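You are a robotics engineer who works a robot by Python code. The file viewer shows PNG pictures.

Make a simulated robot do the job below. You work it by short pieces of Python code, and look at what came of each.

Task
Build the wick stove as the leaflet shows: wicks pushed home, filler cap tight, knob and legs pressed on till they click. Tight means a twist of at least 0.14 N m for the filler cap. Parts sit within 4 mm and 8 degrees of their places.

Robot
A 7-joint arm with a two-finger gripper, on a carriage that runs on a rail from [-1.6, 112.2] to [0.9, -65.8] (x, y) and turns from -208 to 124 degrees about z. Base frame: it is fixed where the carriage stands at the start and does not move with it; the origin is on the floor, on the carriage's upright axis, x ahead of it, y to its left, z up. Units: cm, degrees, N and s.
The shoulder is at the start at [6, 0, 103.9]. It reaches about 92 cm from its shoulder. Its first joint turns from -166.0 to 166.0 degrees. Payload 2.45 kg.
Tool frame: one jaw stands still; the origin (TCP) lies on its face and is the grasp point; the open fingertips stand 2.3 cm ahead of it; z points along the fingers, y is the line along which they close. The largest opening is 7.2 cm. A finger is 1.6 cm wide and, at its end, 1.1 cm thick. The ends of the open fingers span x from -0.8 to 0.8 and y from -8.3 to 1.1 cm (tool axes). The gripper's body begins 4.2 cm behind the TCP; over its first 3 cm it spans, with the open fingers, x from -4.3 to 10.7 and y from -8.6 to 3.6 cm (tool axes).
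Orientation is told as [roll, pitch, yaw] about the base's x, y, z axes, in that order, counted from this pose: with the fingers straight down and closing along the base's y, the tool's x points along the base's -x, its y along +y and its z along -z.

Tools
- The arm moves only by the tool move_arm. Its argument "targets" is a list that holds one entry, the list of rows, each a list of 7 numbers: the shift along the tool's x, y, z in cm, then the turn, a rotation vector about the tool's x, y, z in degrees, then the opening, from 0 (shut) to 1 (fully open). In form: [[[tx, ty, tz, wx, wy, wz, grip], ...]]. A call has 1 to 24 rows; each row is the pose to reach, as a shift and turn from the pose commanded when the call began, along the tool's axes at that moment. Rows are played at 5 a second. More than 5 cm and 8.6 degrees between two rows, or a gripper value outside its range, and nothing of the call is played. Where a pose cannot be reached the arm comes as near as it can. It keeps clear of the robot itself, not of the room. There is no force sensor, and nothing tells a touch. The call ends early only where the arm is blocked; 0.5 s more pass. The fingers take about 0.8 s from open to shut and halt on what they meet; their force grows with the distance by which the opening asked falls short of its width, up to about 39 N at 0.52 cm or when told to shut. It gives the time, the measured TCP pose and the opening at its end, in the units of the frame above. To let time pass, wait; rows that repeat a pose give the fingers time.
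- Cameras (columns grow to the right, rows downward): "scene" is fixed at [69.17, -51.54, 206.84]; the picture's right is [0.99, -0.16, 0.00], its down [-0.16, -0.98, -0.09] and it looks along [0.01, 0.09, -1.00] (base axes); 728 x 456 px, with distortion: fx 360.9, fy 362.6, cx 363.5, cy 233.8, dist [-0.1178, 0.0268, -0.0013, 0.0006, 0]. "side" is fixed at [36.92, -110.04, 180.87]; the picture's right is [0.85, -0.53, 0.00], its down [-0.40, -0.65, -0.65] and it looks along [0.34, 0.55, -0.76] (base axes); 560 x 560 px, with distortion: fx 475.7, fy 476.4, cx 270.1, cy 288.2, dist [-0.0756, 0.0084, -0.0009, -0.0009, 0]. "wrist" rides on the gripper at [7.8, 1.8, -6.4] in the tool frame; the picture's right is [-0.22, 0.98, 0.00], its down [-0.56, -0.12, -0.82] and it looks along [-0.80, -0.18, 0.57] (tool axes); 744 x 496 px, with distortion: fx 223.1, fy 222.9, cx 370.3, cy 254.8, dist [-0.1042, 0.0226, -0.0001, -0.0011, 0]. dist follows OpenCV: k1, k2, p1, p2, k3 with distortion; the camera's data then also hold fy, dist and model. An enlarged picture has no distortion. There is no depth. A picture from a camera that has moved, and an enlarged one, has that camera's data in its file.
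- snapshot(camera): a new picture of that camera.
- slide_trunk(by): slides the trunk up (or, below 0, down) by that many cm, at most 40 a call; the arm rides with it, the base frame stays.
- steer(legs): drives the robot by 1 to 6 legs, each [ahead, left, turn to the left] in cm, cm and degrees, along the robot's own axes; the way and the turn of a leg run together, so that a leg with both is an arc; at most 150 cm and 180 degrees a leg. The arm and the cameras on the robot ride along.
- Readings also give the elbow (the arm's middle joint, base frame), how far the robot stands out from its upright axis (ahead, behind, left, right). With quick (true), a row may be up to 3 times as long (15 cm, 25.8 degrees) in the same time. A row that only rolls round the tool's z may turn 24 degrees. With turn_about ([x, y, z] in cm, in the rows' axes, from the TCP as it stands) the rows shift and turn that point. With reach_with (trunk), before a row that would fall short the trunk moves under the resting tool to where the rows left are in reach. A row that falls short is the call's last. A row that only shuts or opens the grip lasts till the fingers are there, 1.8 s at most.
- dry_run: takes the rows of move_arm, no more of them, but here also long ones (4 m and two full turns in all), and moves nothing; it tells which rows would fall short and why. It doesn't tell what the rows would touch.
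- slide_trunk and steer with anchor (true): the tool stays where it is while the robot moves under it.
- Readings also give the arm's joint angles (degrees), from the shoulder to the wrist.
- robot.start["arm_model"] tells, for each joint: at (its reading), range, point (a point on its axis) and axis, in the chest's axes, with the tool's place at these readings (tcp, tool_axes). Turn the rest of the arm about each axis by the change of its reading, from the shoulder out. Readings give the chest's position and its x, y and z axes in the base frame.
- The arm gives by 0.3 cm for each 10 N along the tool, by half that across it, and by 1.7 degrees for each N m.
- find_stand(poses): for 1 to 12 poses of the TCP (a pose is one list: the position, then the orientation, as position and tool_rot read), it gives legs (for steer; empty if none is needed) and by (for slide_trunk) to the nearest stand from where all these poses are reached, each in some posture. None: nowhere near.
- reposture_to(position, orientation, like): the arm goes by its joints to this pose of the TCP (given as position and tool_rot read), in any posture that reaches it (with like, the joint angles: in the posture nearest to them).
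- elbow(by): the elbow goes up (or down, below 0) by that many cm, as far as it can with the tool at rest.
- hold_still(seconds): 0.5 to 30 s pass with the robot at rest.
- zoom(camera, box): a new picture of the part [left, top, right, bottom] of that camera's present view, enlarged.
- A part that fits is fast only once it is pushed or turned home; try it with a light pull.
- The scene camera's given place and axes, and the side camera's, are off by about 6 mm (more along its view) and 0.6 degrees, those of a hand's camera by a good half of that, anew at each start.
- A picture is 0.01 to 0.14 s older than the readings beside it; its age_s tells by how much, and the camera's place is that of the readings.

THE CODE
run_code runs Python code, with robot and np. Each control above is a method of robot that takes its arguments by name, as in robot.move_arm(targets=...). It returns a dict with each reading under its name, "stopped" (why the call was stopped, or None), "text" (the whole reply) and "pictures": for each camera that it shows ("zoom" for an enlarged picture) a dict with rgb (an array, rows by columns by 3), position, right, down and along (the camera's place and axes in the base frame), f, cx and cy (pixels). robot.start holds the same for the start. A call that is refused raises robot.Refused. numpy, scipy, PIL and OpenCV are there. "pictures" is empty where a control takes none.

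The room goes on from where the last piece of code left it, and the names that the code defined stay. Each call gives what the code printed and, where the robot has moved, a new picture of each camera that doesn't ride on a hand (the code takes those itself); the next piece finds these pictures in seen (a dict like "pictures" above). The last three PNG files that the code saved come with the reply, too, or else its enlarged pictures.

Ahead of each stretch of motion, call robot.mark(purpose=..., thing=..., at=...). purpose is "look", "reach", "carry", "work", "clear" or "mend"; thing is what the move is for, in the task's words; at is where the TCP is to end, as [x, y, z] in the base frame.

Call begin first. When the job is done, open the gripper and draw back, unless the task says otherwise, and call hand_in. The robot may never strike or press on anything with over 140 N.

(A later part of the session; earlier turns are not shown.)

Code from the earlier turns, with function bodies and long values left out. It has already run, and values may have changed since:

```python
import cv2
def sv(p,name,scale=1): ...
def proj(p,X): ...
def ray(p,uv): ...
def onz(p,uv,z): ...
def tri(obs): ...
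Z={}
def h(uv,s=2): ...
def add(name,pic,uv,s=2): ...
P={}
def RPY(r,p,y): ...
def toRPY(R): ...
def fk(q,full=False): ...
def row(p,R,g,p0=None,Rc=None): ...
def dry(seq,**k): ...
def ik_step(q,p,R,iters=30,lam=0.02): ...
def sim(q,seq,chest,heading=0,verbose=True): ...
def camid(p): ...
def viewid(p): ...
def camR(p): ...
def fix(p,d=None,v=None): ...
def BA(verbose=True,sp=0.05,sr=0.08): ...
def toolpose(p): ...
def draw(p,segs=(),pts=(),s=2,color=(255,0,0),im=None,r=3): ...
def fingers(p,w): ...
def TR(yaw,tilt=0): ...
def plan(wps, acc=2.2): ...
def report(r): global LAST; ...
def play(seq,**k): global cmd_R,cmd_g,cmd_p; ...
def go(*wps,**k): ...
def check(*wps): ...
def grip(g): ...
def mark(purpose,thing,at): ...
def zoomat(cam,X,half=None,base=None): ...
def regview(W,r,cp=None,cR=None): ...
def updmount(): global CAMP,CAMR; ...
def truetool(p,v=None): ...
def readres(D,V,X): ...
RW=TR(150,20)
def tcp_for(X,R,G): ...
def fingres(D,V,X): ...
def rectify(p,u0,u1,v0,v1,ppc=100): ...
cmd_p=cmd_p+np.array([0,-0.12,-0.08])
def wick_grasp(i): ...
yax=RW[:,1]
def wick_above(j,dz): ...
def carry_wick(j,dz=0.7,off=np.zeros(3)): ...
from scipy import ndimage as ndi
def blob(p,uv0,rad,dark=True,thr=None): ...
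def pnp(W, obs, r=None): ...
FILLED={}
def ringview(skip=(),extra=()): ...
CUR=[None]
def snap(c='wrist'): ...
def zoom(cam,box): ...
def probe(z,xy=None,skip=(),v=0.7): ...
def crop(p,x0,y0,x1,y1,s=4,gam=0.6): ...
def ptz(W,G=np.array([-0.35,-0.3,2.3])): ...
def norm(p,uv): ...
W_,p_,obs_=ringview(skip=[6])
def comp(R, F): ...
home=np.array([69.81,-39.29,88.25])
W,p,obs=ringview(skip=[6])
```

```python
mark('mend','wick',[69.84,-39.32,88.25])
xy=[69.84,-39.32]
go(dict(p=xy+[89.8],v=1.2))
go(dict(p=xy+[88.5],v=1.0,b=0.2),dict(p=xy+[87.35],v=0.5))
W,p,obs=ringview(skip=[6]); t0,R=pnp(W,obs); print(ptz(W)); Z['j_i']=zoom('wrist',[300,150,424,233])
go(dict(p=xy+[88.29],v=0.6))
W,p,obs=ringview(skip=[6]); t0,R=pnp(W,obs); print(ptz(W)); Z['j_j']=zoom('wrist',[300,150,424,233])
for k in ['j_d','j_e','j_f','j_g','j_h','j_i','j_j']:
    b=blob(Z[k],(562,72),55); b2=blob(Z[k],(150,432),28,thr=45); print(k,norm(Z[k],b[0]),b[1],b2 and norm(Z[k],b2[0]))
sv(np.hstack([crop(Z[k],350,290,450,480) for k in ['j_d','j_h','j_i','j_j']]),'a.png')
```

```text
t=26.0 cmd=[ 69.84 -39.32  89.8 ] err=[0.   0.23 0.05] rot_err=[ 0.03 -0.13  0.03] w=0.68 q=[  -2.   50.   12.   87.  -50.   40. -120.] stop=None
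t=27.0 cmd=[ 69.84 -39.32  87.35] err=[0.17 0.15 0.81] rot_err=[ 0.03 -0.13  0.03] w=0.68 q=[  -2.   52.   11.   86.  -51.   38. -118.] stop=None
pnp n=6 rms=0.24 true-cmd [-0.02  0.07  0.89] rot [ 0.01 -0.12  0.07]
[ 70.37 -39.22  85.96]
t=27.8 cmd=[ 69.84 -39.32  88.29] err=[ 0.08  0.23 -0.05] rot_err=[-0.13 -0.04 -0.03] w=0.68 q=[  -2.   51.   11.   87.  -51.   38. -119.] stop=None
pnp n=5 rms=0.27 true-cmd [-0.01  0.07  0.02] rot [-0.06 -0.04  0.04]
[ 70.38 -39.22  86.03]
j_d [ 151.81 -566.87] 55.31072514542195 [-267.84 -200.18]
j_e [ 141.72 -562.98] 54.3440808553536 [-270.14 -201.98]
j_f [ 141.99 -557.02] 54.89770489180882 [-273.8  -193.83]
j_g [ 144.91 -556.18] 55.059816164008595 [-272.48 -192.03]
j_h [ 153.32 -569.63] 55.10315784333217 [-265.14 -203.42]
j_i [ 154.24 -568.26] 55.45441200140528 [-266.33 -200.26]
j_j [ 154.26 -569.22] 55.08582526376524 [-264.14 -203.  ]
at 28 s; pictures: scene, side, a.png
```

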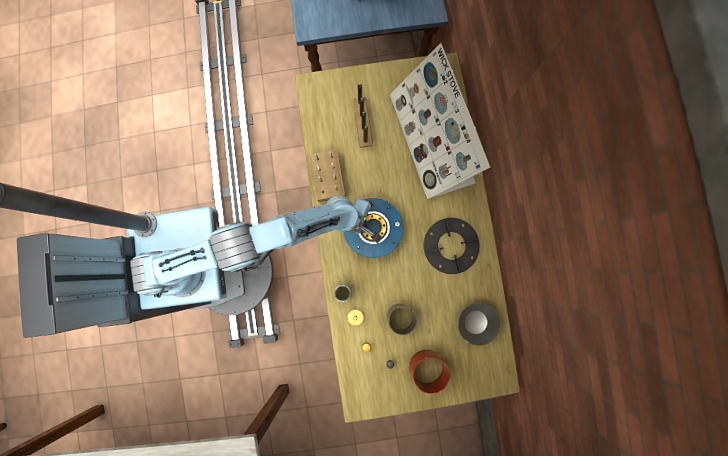

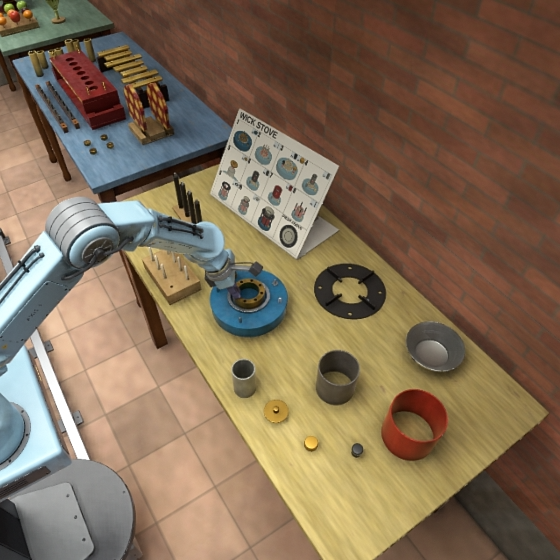

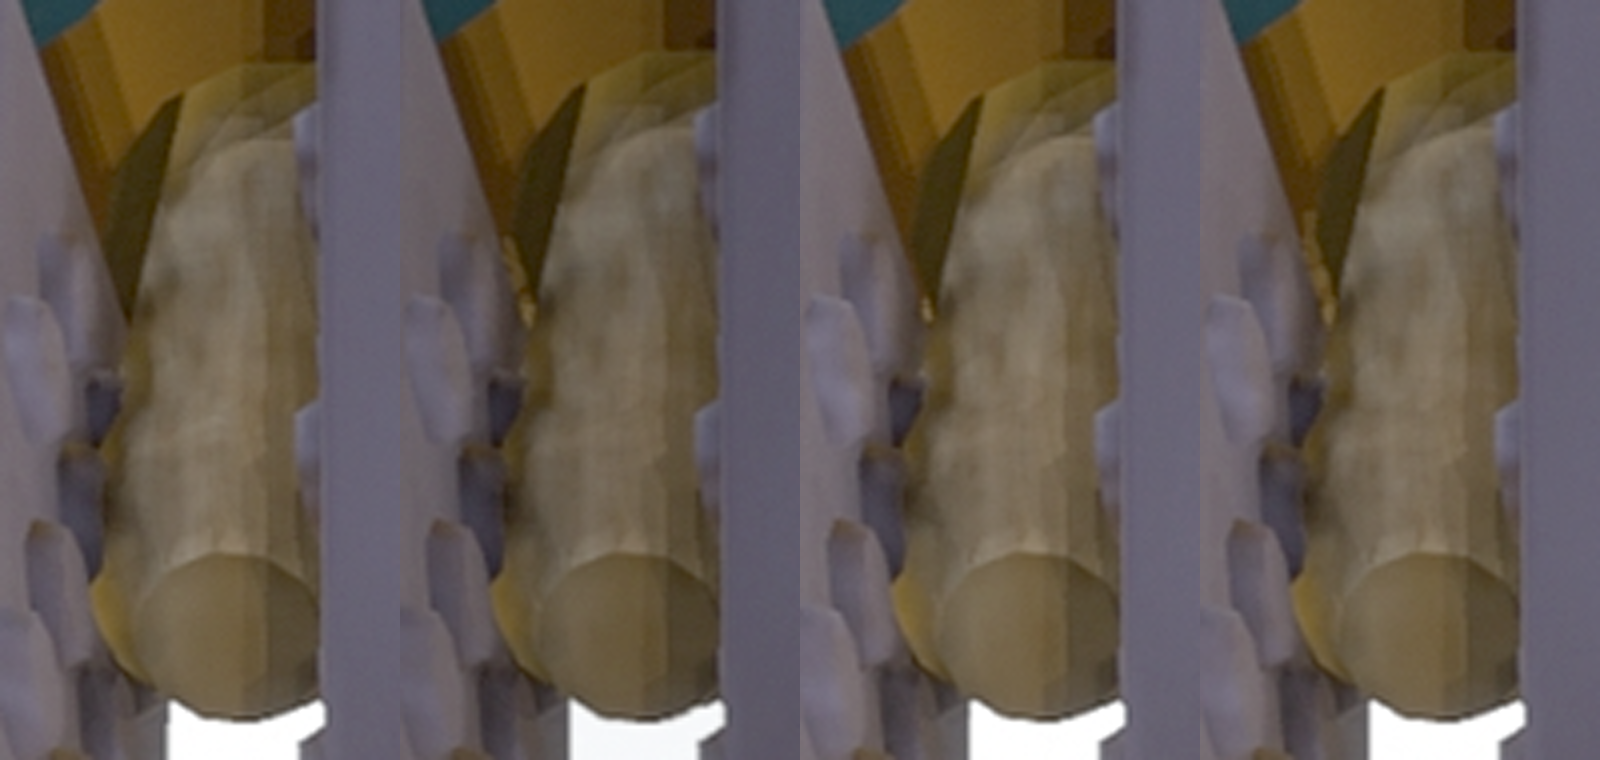

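```python
GW=np.array([-0.35,-0.35,2.3]); GH=np.array([-0.35,-0.31,2.3]); LW=8.7
def next_wick(i,down=True):
    tg=wick_grasp(i); mark('reach','wick',tg)
    a=cmd_p+0.18*yax
    go(dict(p=a+[0,0,0.3],v=0.6,b=0.2),dict(p=a+[0,0,4.2],v=3.0,b=1.6),dict(p=tg+[0,0,4.2]+0.15*yax,g=0.22,b=1.8),dict(p=tg+[0,0,1.2]+0.1*yax,v=1.8,b=0.5),dict(p=tg,v=0.9))
mark('work','wick',[69.84,-39.32,88.2])
go(dict(p=xy+[87.85],v=0.5))
mark('clear','wick',[69.75,-39.45,92.4])
play([(np.array(xy+[88.15]),RW,0.0),(np.array(xy+[88.22]),RW,0.17),(np.array(xy+[88.22]),RW,0.17)])
FILLED[6]=True
next_wick(7)
W=snap(); Z['g_a']=zoom('wrist',[300,150,424,233]); sv(Z['g_a'],'a.png',1.5)
Z['s1']=zoom('side',[202,255,295,348]); Z['c1']=zoom('scene',[314,190,435,266])
for k,f in [('s1','b'),('c1','c')]:
    sv(draw(fix(Z[k]),pts=[P['hole6']+[0,0,z] for z in (1.25,1.75)],r=2),f+'.png')
```

```text
t=28.2 cmd=[ 69.84 -39.32  87.85] err=[0.1  0.19 0.43] rot_err=[ 0.03 -0.13  0.03] w=0.68 q=[  -2.   51.   11.   87.  -51.   38. -118.] stop=None
t=29.0 cmd=[ 69.84 -39.32  88.22] err=[ 0.08 -0.04 -0.02] rot_err=[ 0.03 -0.13  0.03] w=1.2 q=[  -2.   51.   11.   87.  -51.   38. -118.] stop=None
t=31.5 cmd=[ 62.73 -24.    88.33] err=[-0.05 -0.    0.15] rot_err=[-0.  -0.   0.1] w=1.6 q=[ -21.   49.    7.   92.  -51.   40. -102.] stop=None
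at 31 s; pictures: scene, side, a.png, b.png, c.png
```

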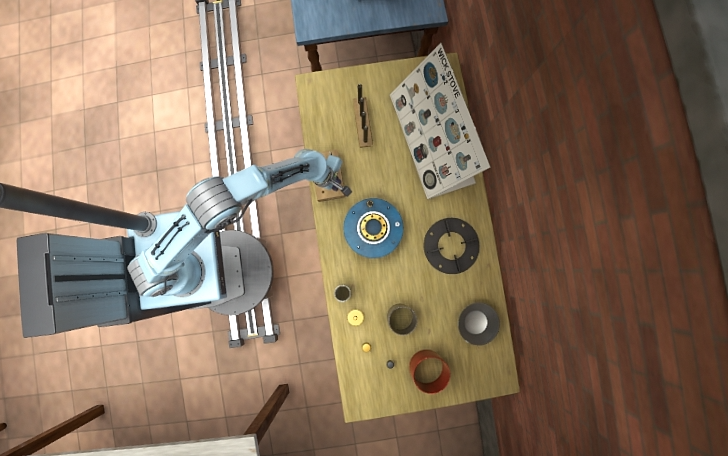

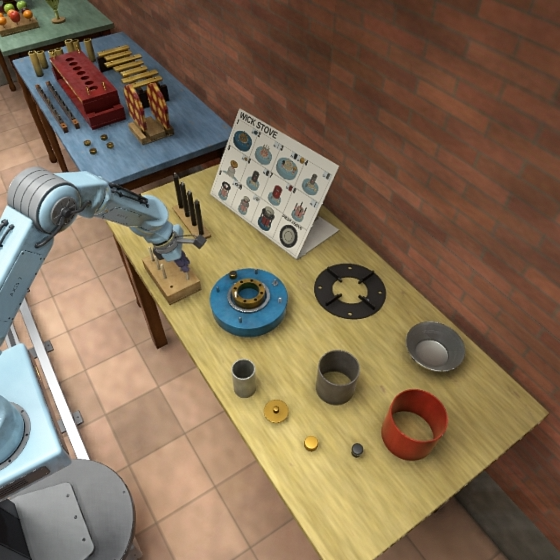

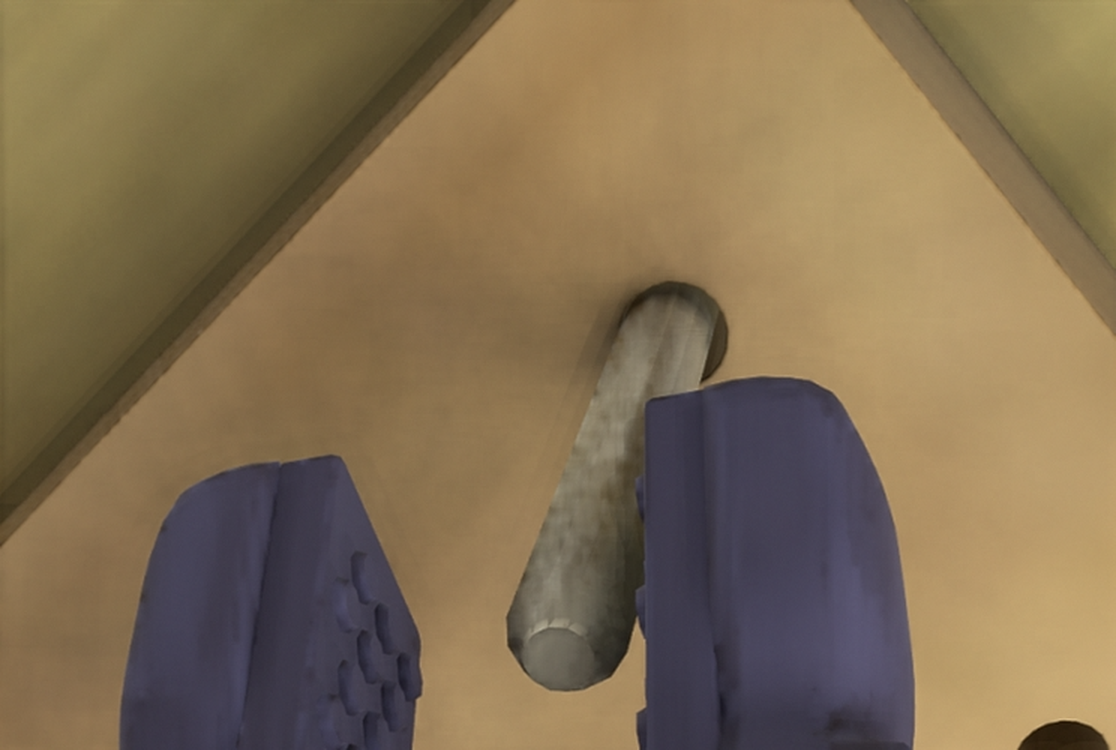

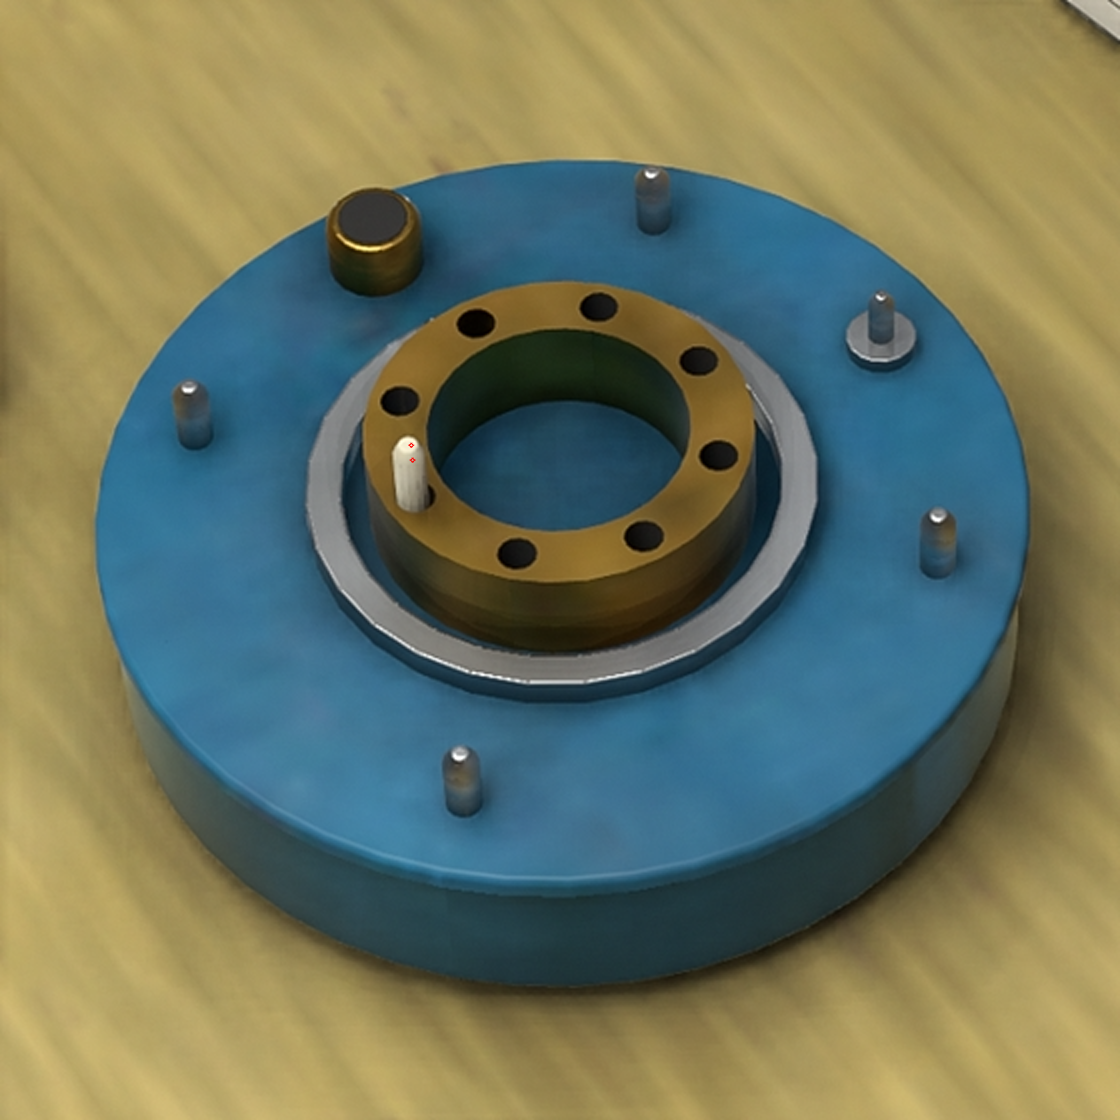

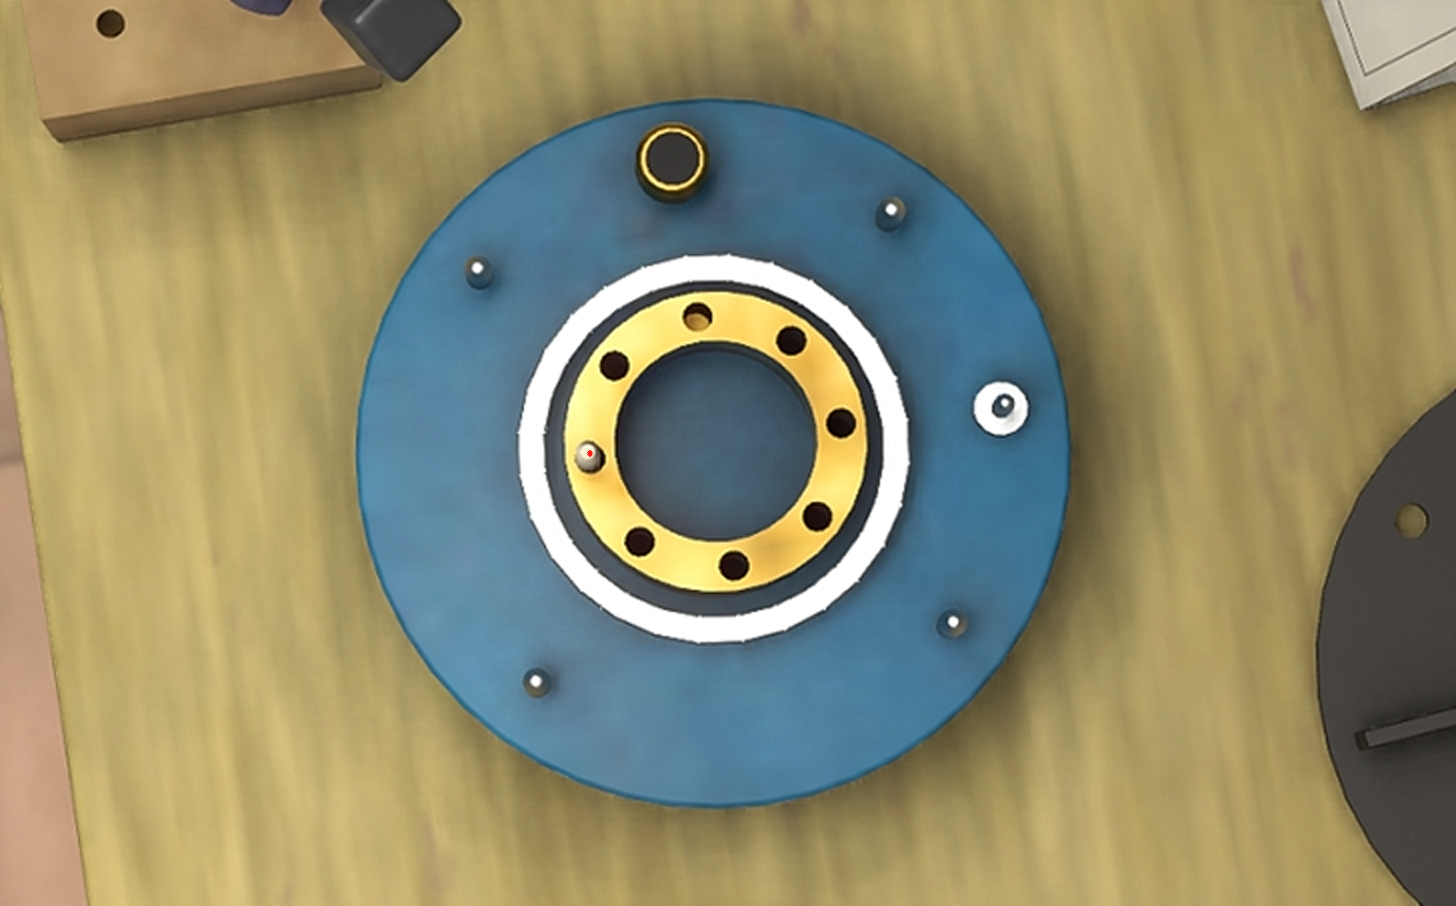

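```python
Z['s2']=zoom('side',[125,222,218,315]); sv(draw(fix(Z['s2']),pts=[P[n] for n in P if n.startswith(('wick','blk'))],r=2),'a.png')
Z['w5']=zoom('wrist',[130,100,470,327]); sv(draw(fix(Z['w5']),pts=[P[n] for n in P if n.startswith(('wick','blk'))],r=2),'b.png')
acc=np.mean([zoom('side',[250,135,343,228])['rgb'].astype(float) for _ in range(1)],0); zl=zoom('side',[250,135,343,228])
L3=rectify(zl,0.49,0.75,0.17,0.40,130); sv(L3,'c.png')
```

```text
at 31 s; pictures: a.png, b.png, c.png
```

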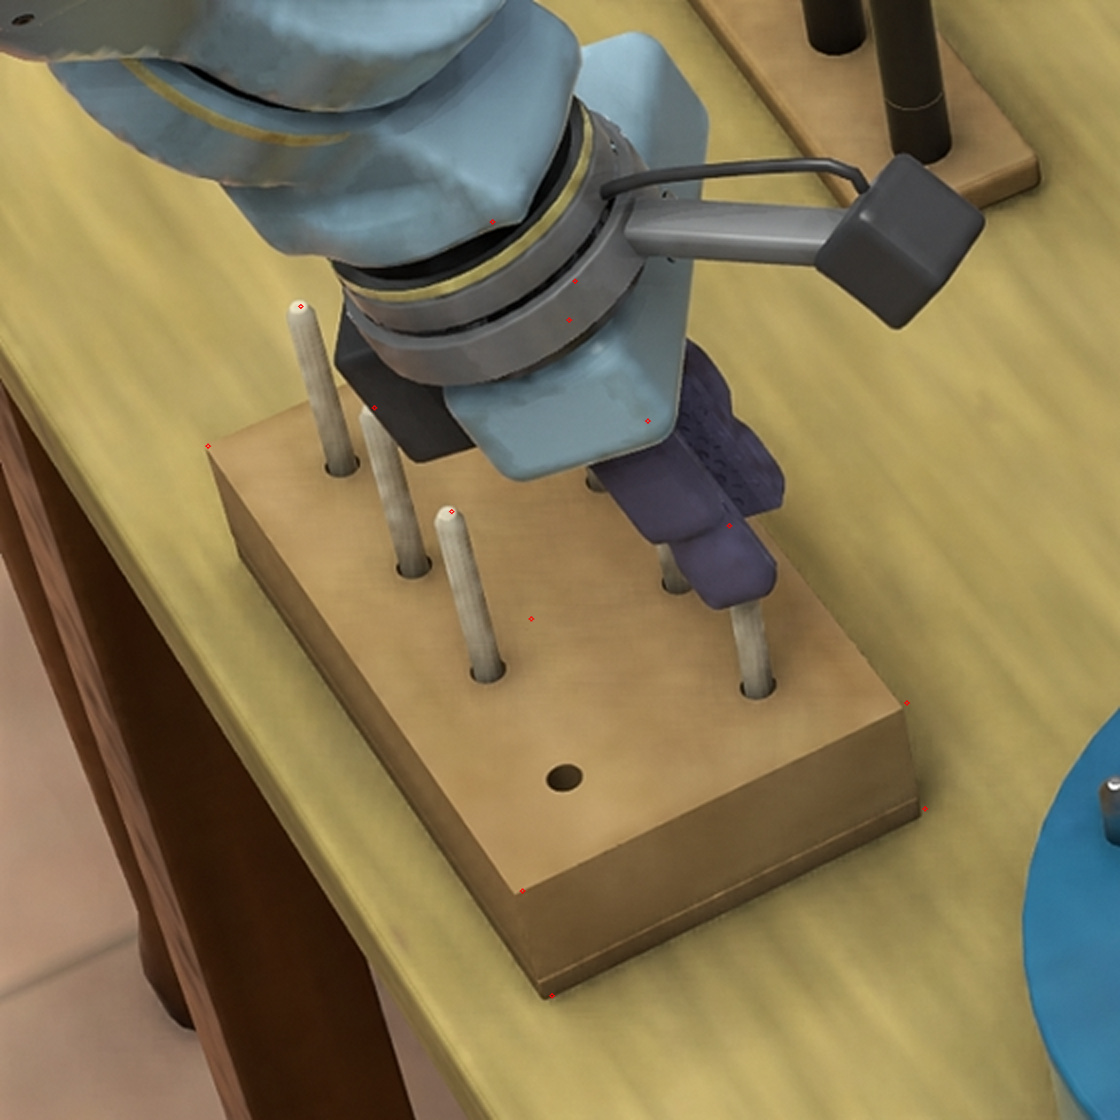

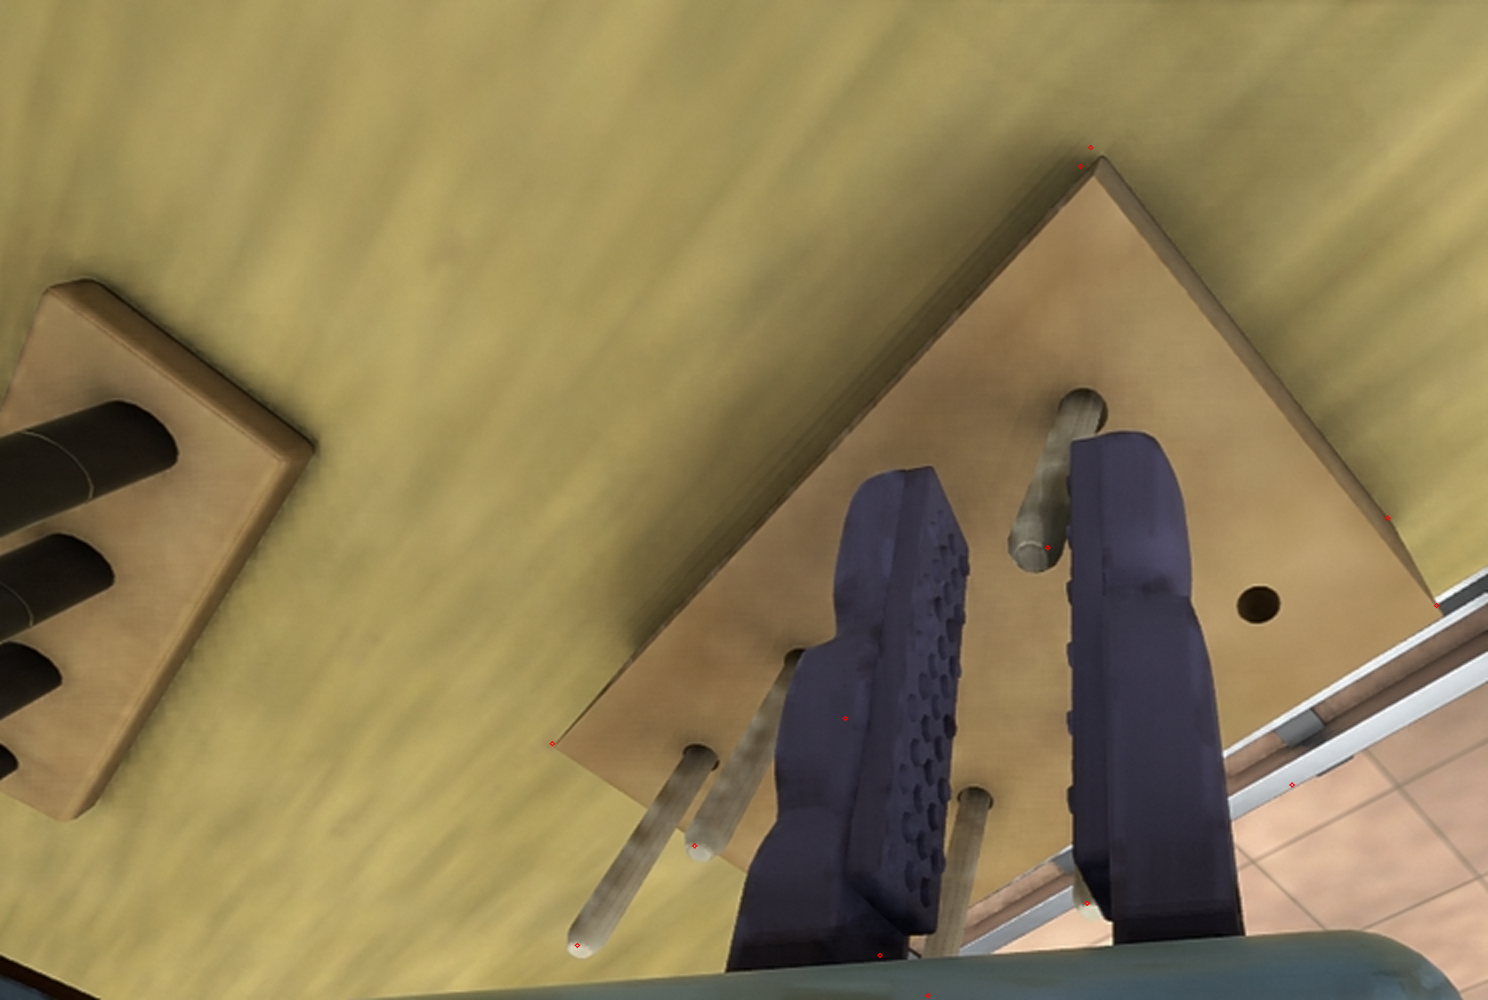

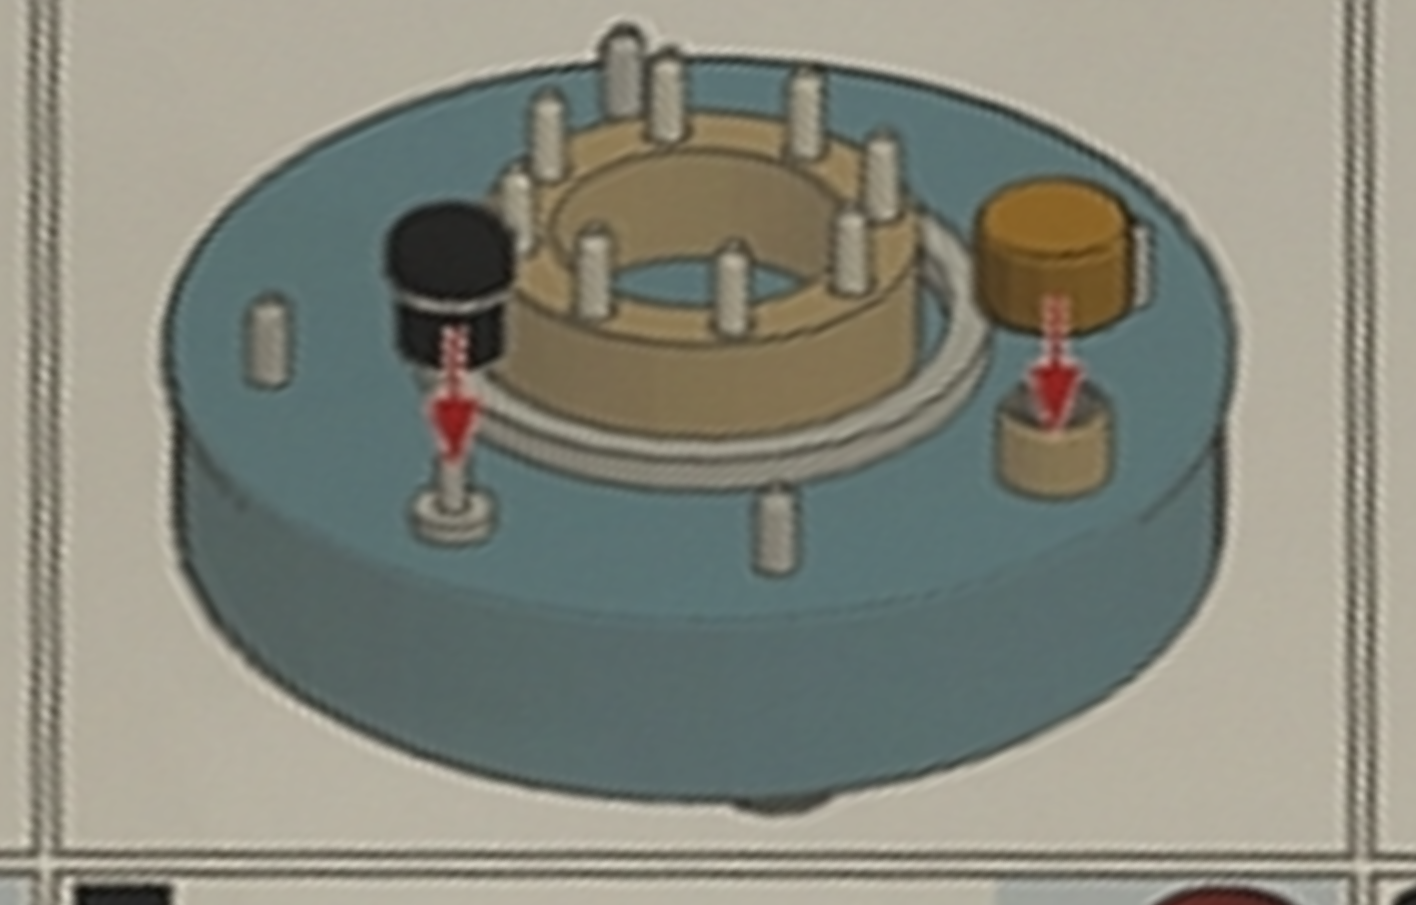

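```python
def tipfind(p,show=None):
    a=cv2.GaussianBlur(p['rgb'].astype(np.float32),(0,0),1.0); R_,G_,B_=a[...,0],a[...,1],a[...,2]
    m=(R_>42)&(R_<215)&(B_/np.maximum(R_,1)>0.58)&(B_/np.maximum(R_,1)<0.97)&(G_/np.maximum(R_,1)>0.8)&(G_/np.maximum(R_,1)<1.04)
    m=ndi.binary_opening(m,np.ones((7,7)))
    t,R=toolpose(p); q=fix(p,None,np.zeros(6))
    seed=proj(q,t+R@GH+[0,0,-5.0])[0]
    lab,n=ndi.label(m); x0,y0=np.round(seed).astype(int)
    win=lab[y0-6:y0+7,x0-25:x0+26]; l=np.bincount(win[win>0]).argmax(); mm=ndi.binary_fill_holes(lab==l)
    ys=np.nonzero(mm.any(1))[0]; top=ys.min()
    rows=np.arange(top+30,min(top+95,y0+10)); cx=np.array([(np.nonzero(mm[y])[0].min()+np.nonzero(mm[y])[0].max())/2 for y in rows])
    k=np.polyfit(rows,cx,1); sc=p['f']/np.dot(t+R@GH+[0,0,-7.4]-q['position'],q['along'])
    v=top+0.215*sc; uv=np.array([np.polyval(k,v),v])
    return uv,mm
uv,mm=tipfind(Z['w4_a']); print(uv*2+0.5)
grip(0.0)
W=snap(); Z['g_b']=zoom('wrist',[300,150,424,233])
carry_wick(7,dz=0.9)
def look_tip(j):
    W,p,obs=ringview(); t,R=pnp(W,obs)
    z=zoom('wrist',[305,112,429,195]); uv,mm=tipfind(z); q=fix(z)
    X=onz(q,uv,t[2]-9.64)[0]; H=P[f'hole{j}']
    s=zoomat('side',H+[0,0,2]); Z['lt_w']=z; Z['lt_s']=s
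    def circ(c,r): a=np.linspace(0,2*np.pi,25); return c+np.stack([r*np.cos(a),r*np.sin(a),0*a],1)
    im=draw(q,segs=[circ(H,0.425)],s=1); im=draw(q,segs=[circ(X,0.21),circ(X+[0,0,0.4],0.35)],s=1,im=im,color=(0,255,0))
    i2=draw(fix(s),segs=[circ(X,0.21),np.array([X,t+R@GH])],pts=[H],s=2,color=(0,255,0),r=1)
    c=(proj(fix(s),X+[0,0,1.5])[0]*2).astype(int); i2=i2[c[1]-250:c[1]+250,c[0]-200:c[0]+200]
    sv(np.hstack([im,i2]),'a.png',1.3)
    top=t+R@GH; print('tip-hole',X-H,'grip-hole',top-H,'lean',np.degrees((X-top)[:2]/7.4))
    return X-H,top-H,t
dtip,dtop,t=look_tip(7); sv(Z['g_b'],'b.png')
```

```text
[738.85 549.66]
t=32.2 cmd=[ 62.73 -24.    88.33] err=[-0.03 -0.01  0.14] rot_err=[-0.  -0.   0.1] w=0.67 q=[ -21.   49.    7.   92.  -51.   40. -102.] stop=None
t=34.5 cmd=[ 70.85 -36.76  96.09] err=[-0.09  0.23 -0.01] rot_err=[-0.  -0.   0.1] w=0.67 q=[  -4.   46.   12.   81.  -47.   50. -128.] stop=None
pnp n=5 rms=0.29 true-cmd [-0.12  0.22  0.04] rot [-0.01  0.02  0.11]
tip-hole [-0.2   0.19  0.98] grip-hole [-0.12  0.22  8.34] lean [-0.62 -0.25]
at 34 s; pictures: scene, side, a.png, b.png
```

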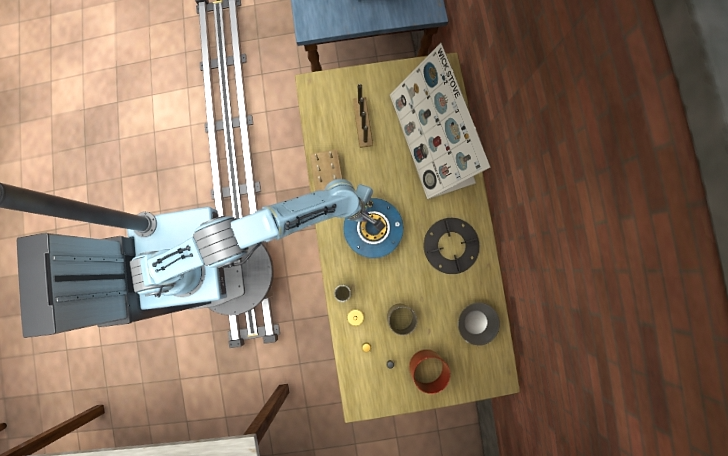

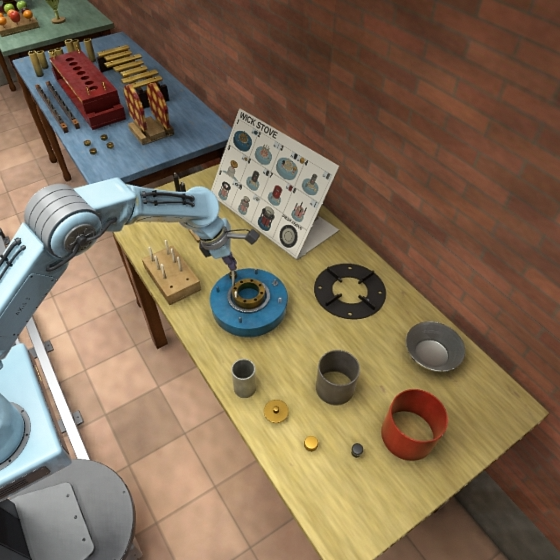

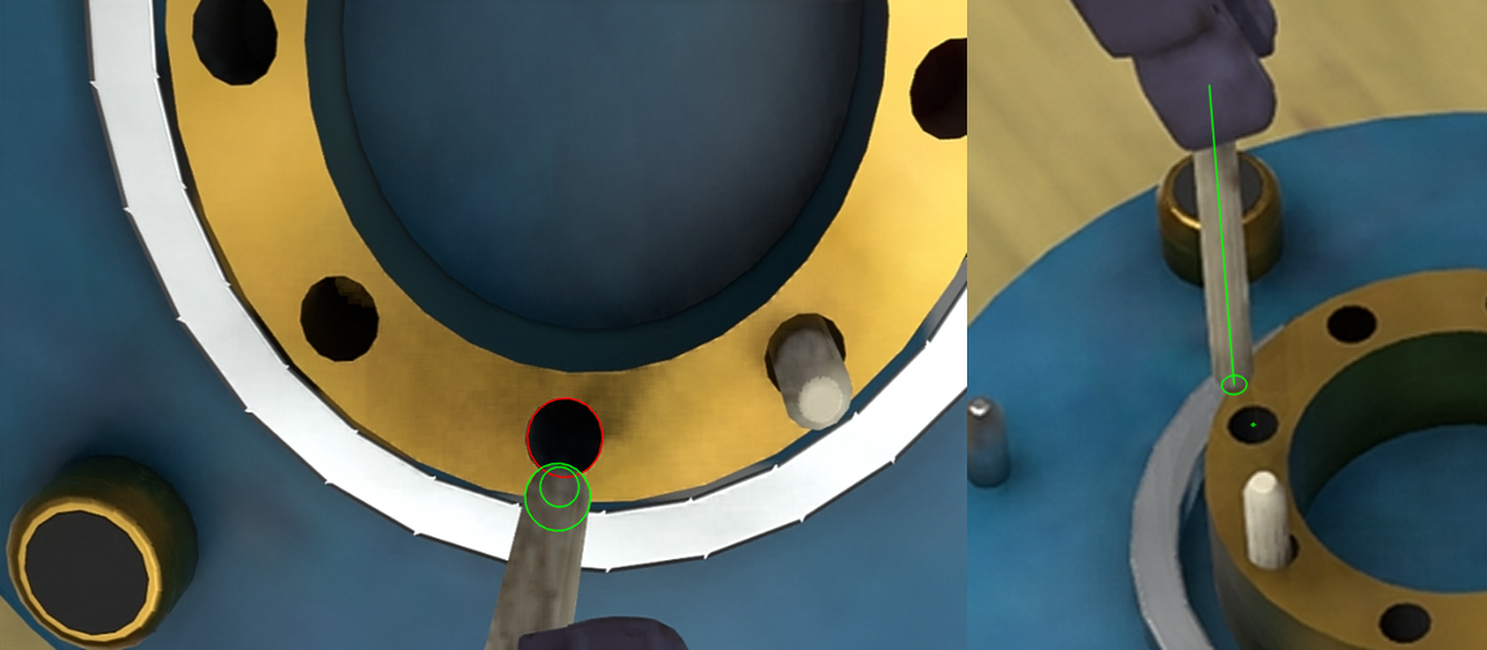

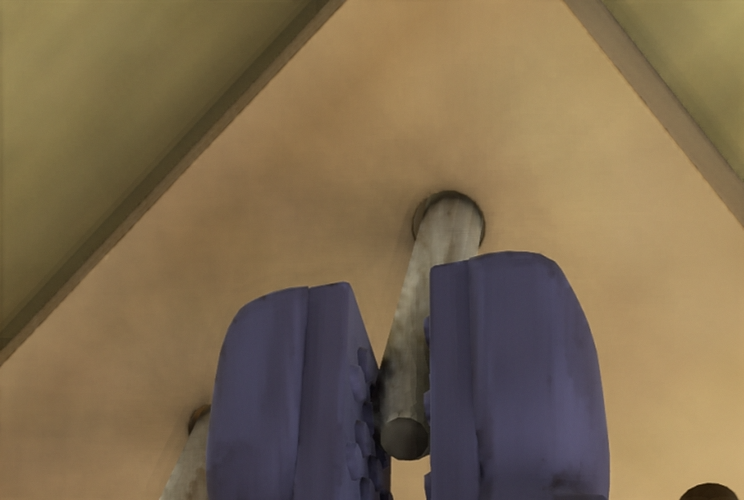

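```python
dtip,dtop,t=look_tip(7)
mark('work','wick',wick_above(7,-6.9))
go(dict(p=cmd_p+[-dtip[0]*0.8,-dtip[1]*0.8,-0.7],v=0.5))
dtip,dtop,t=look_tip(7)
```

```text
pnp n=6 rms=0.26 true-cmd [-0.12  0.22  0.04] rot [-0.01  0.02  0.11]
tip-hole [-0.19  0.18  0.98] grip-hole [-0.12  0.22  8.34] lean [-0.55 -0.33]
t=35.2 cmd=[ 71.   -36.9   95.39] err=[0.   0.12 0.11] rot_err=[0. 0. 0.] w=0.67 q=[  -4.   47.   12.   81.  -47.   49. -128.] stop=None
pnp n=5 rms=0.29 true-cmd [-0.1   0.07  0.1 ] rot [-0.01  0.04  0.03]
tip-hole [-0.03 -0.1   0.35] grip-hole [ 0.05 -0.07  7.7 ] lean [-0.62 -0.22]
at 35 s; pictures: scene, side, a.png
```

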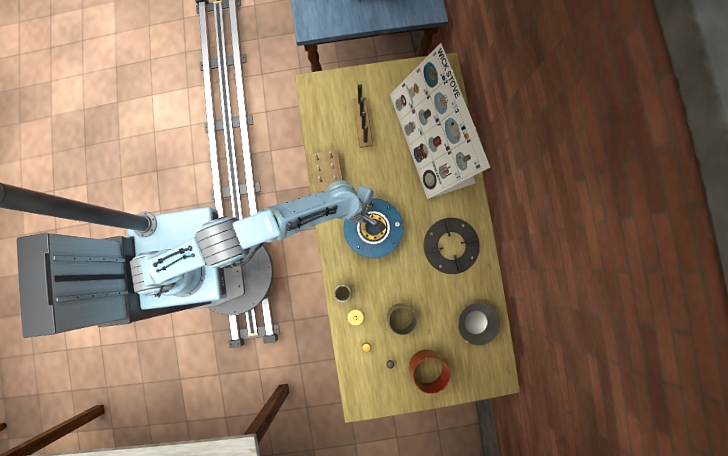

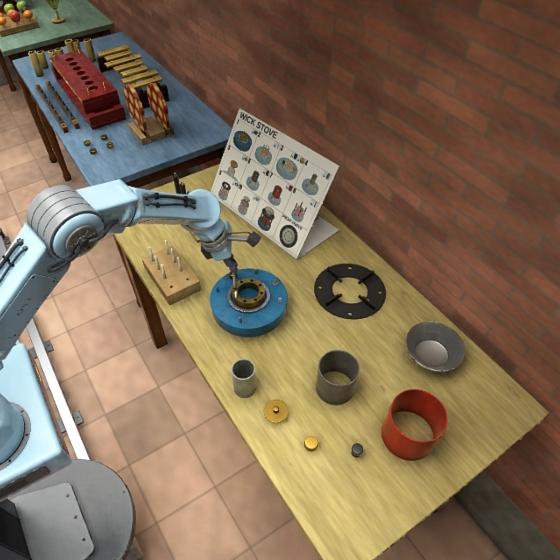

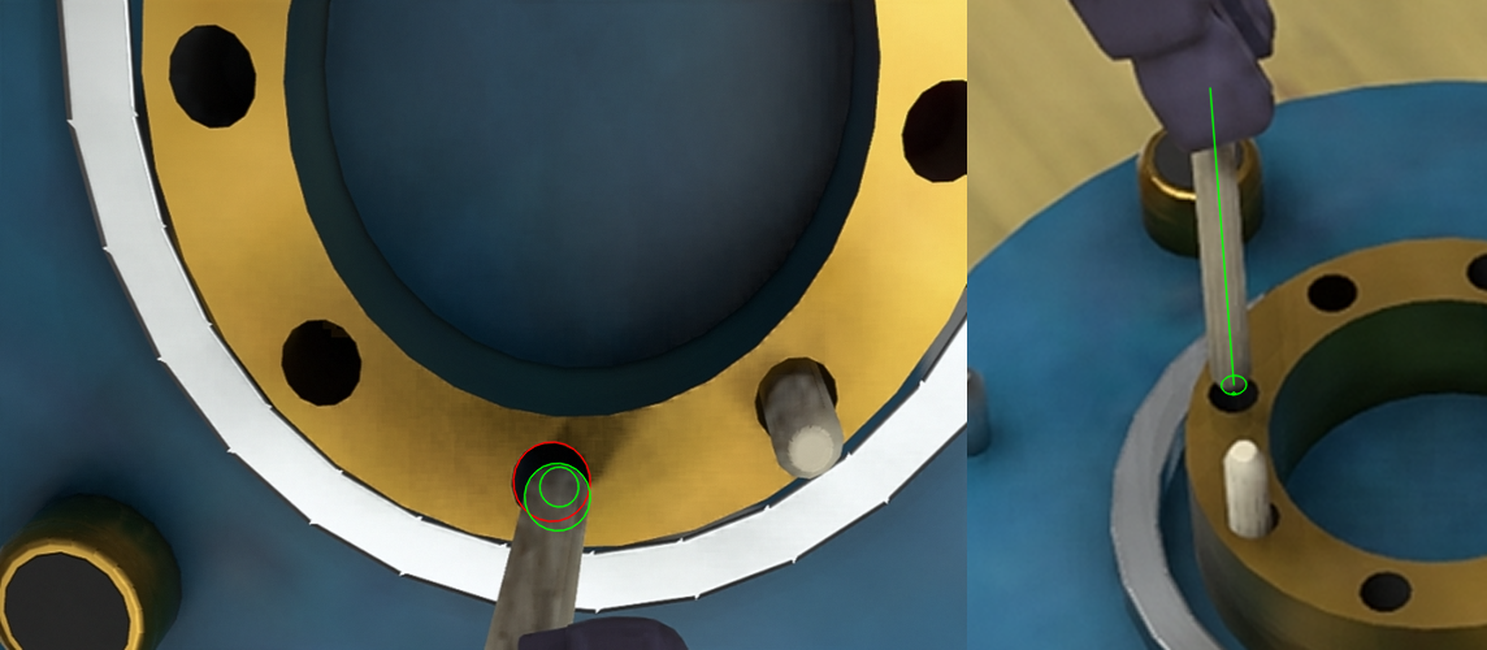

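```python
def insert(j,dtip,k=0.7):
    H=P[f'hole{j}']; home=wick_above(j,-6.9); mark('work','wick',home)
    a=cmd_p+[-k*dtip[0],-k*dtip[1],0]
    b=home+[0,0,0]; b[:2]=0.5*(home[:2]+a[:2])
    go(dict(p=a+[0,0,-max(dtip[2]-0.3,0.1)],v=0.6,b=0.15),dict(p=a+[0,0,-dtip[2]-0.7],v=0.6,b=0.3),dict(p=b+[0,0,0.6],v=2.2,b=0.3),dict(p=b+comp(RW,[0,0,-24]),v=0.55))
    W,p,obs=ringview(skip=[j]); t,R=pnp(W,obs); Z['in_w']=zoom('wrist',[300,150,424,233])
    print('stop z',t[2],'home',home[2]); return t,b
def release(b,t):
    mark('clear','wick',[b[0],b[1],92.5])
    n=np.array([b[0],b[1],t[2]-0.06])
    play([(n,RW,0.0),(n,RW,0.17),(n,RW,0.17)])
t,b=insert(7,dtip)
Z['s2']=zoom('side',[125,222,218,315]); Z['c2']=zoom('scene',[285,135,406,211])
sv(Z['in_w'],'a.png'); sv(draw(fix(Z['s2']),pts=[P[n] for n in P if n.startswith(('wick','blk'))],r=2),'b.png'); sv(draw(fix(Z['c2']),pts=[P[n] for n in P if n.startswith(('wick','blk'))],r=2),'c.png')
```

```text
t=36.9 cmd=[ 71.03 -36.85  87.61] err=[-0.01  0.12  0.55] rot_err=[ 0.08 -0.05  0.13] w=0.67 q=[  -5.   53.   10.   82.  -48.   41. -120.] stop=None
pnp n=4 rms=0.18 true-cmd [-0.13  0.02  0.68] rot [ 0.09 -0.03  0.13]
stop z 88.29126502143501 home 88.28531528541555
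at 37 s; pictures: scene, side, a.png, b.png, c.png
```

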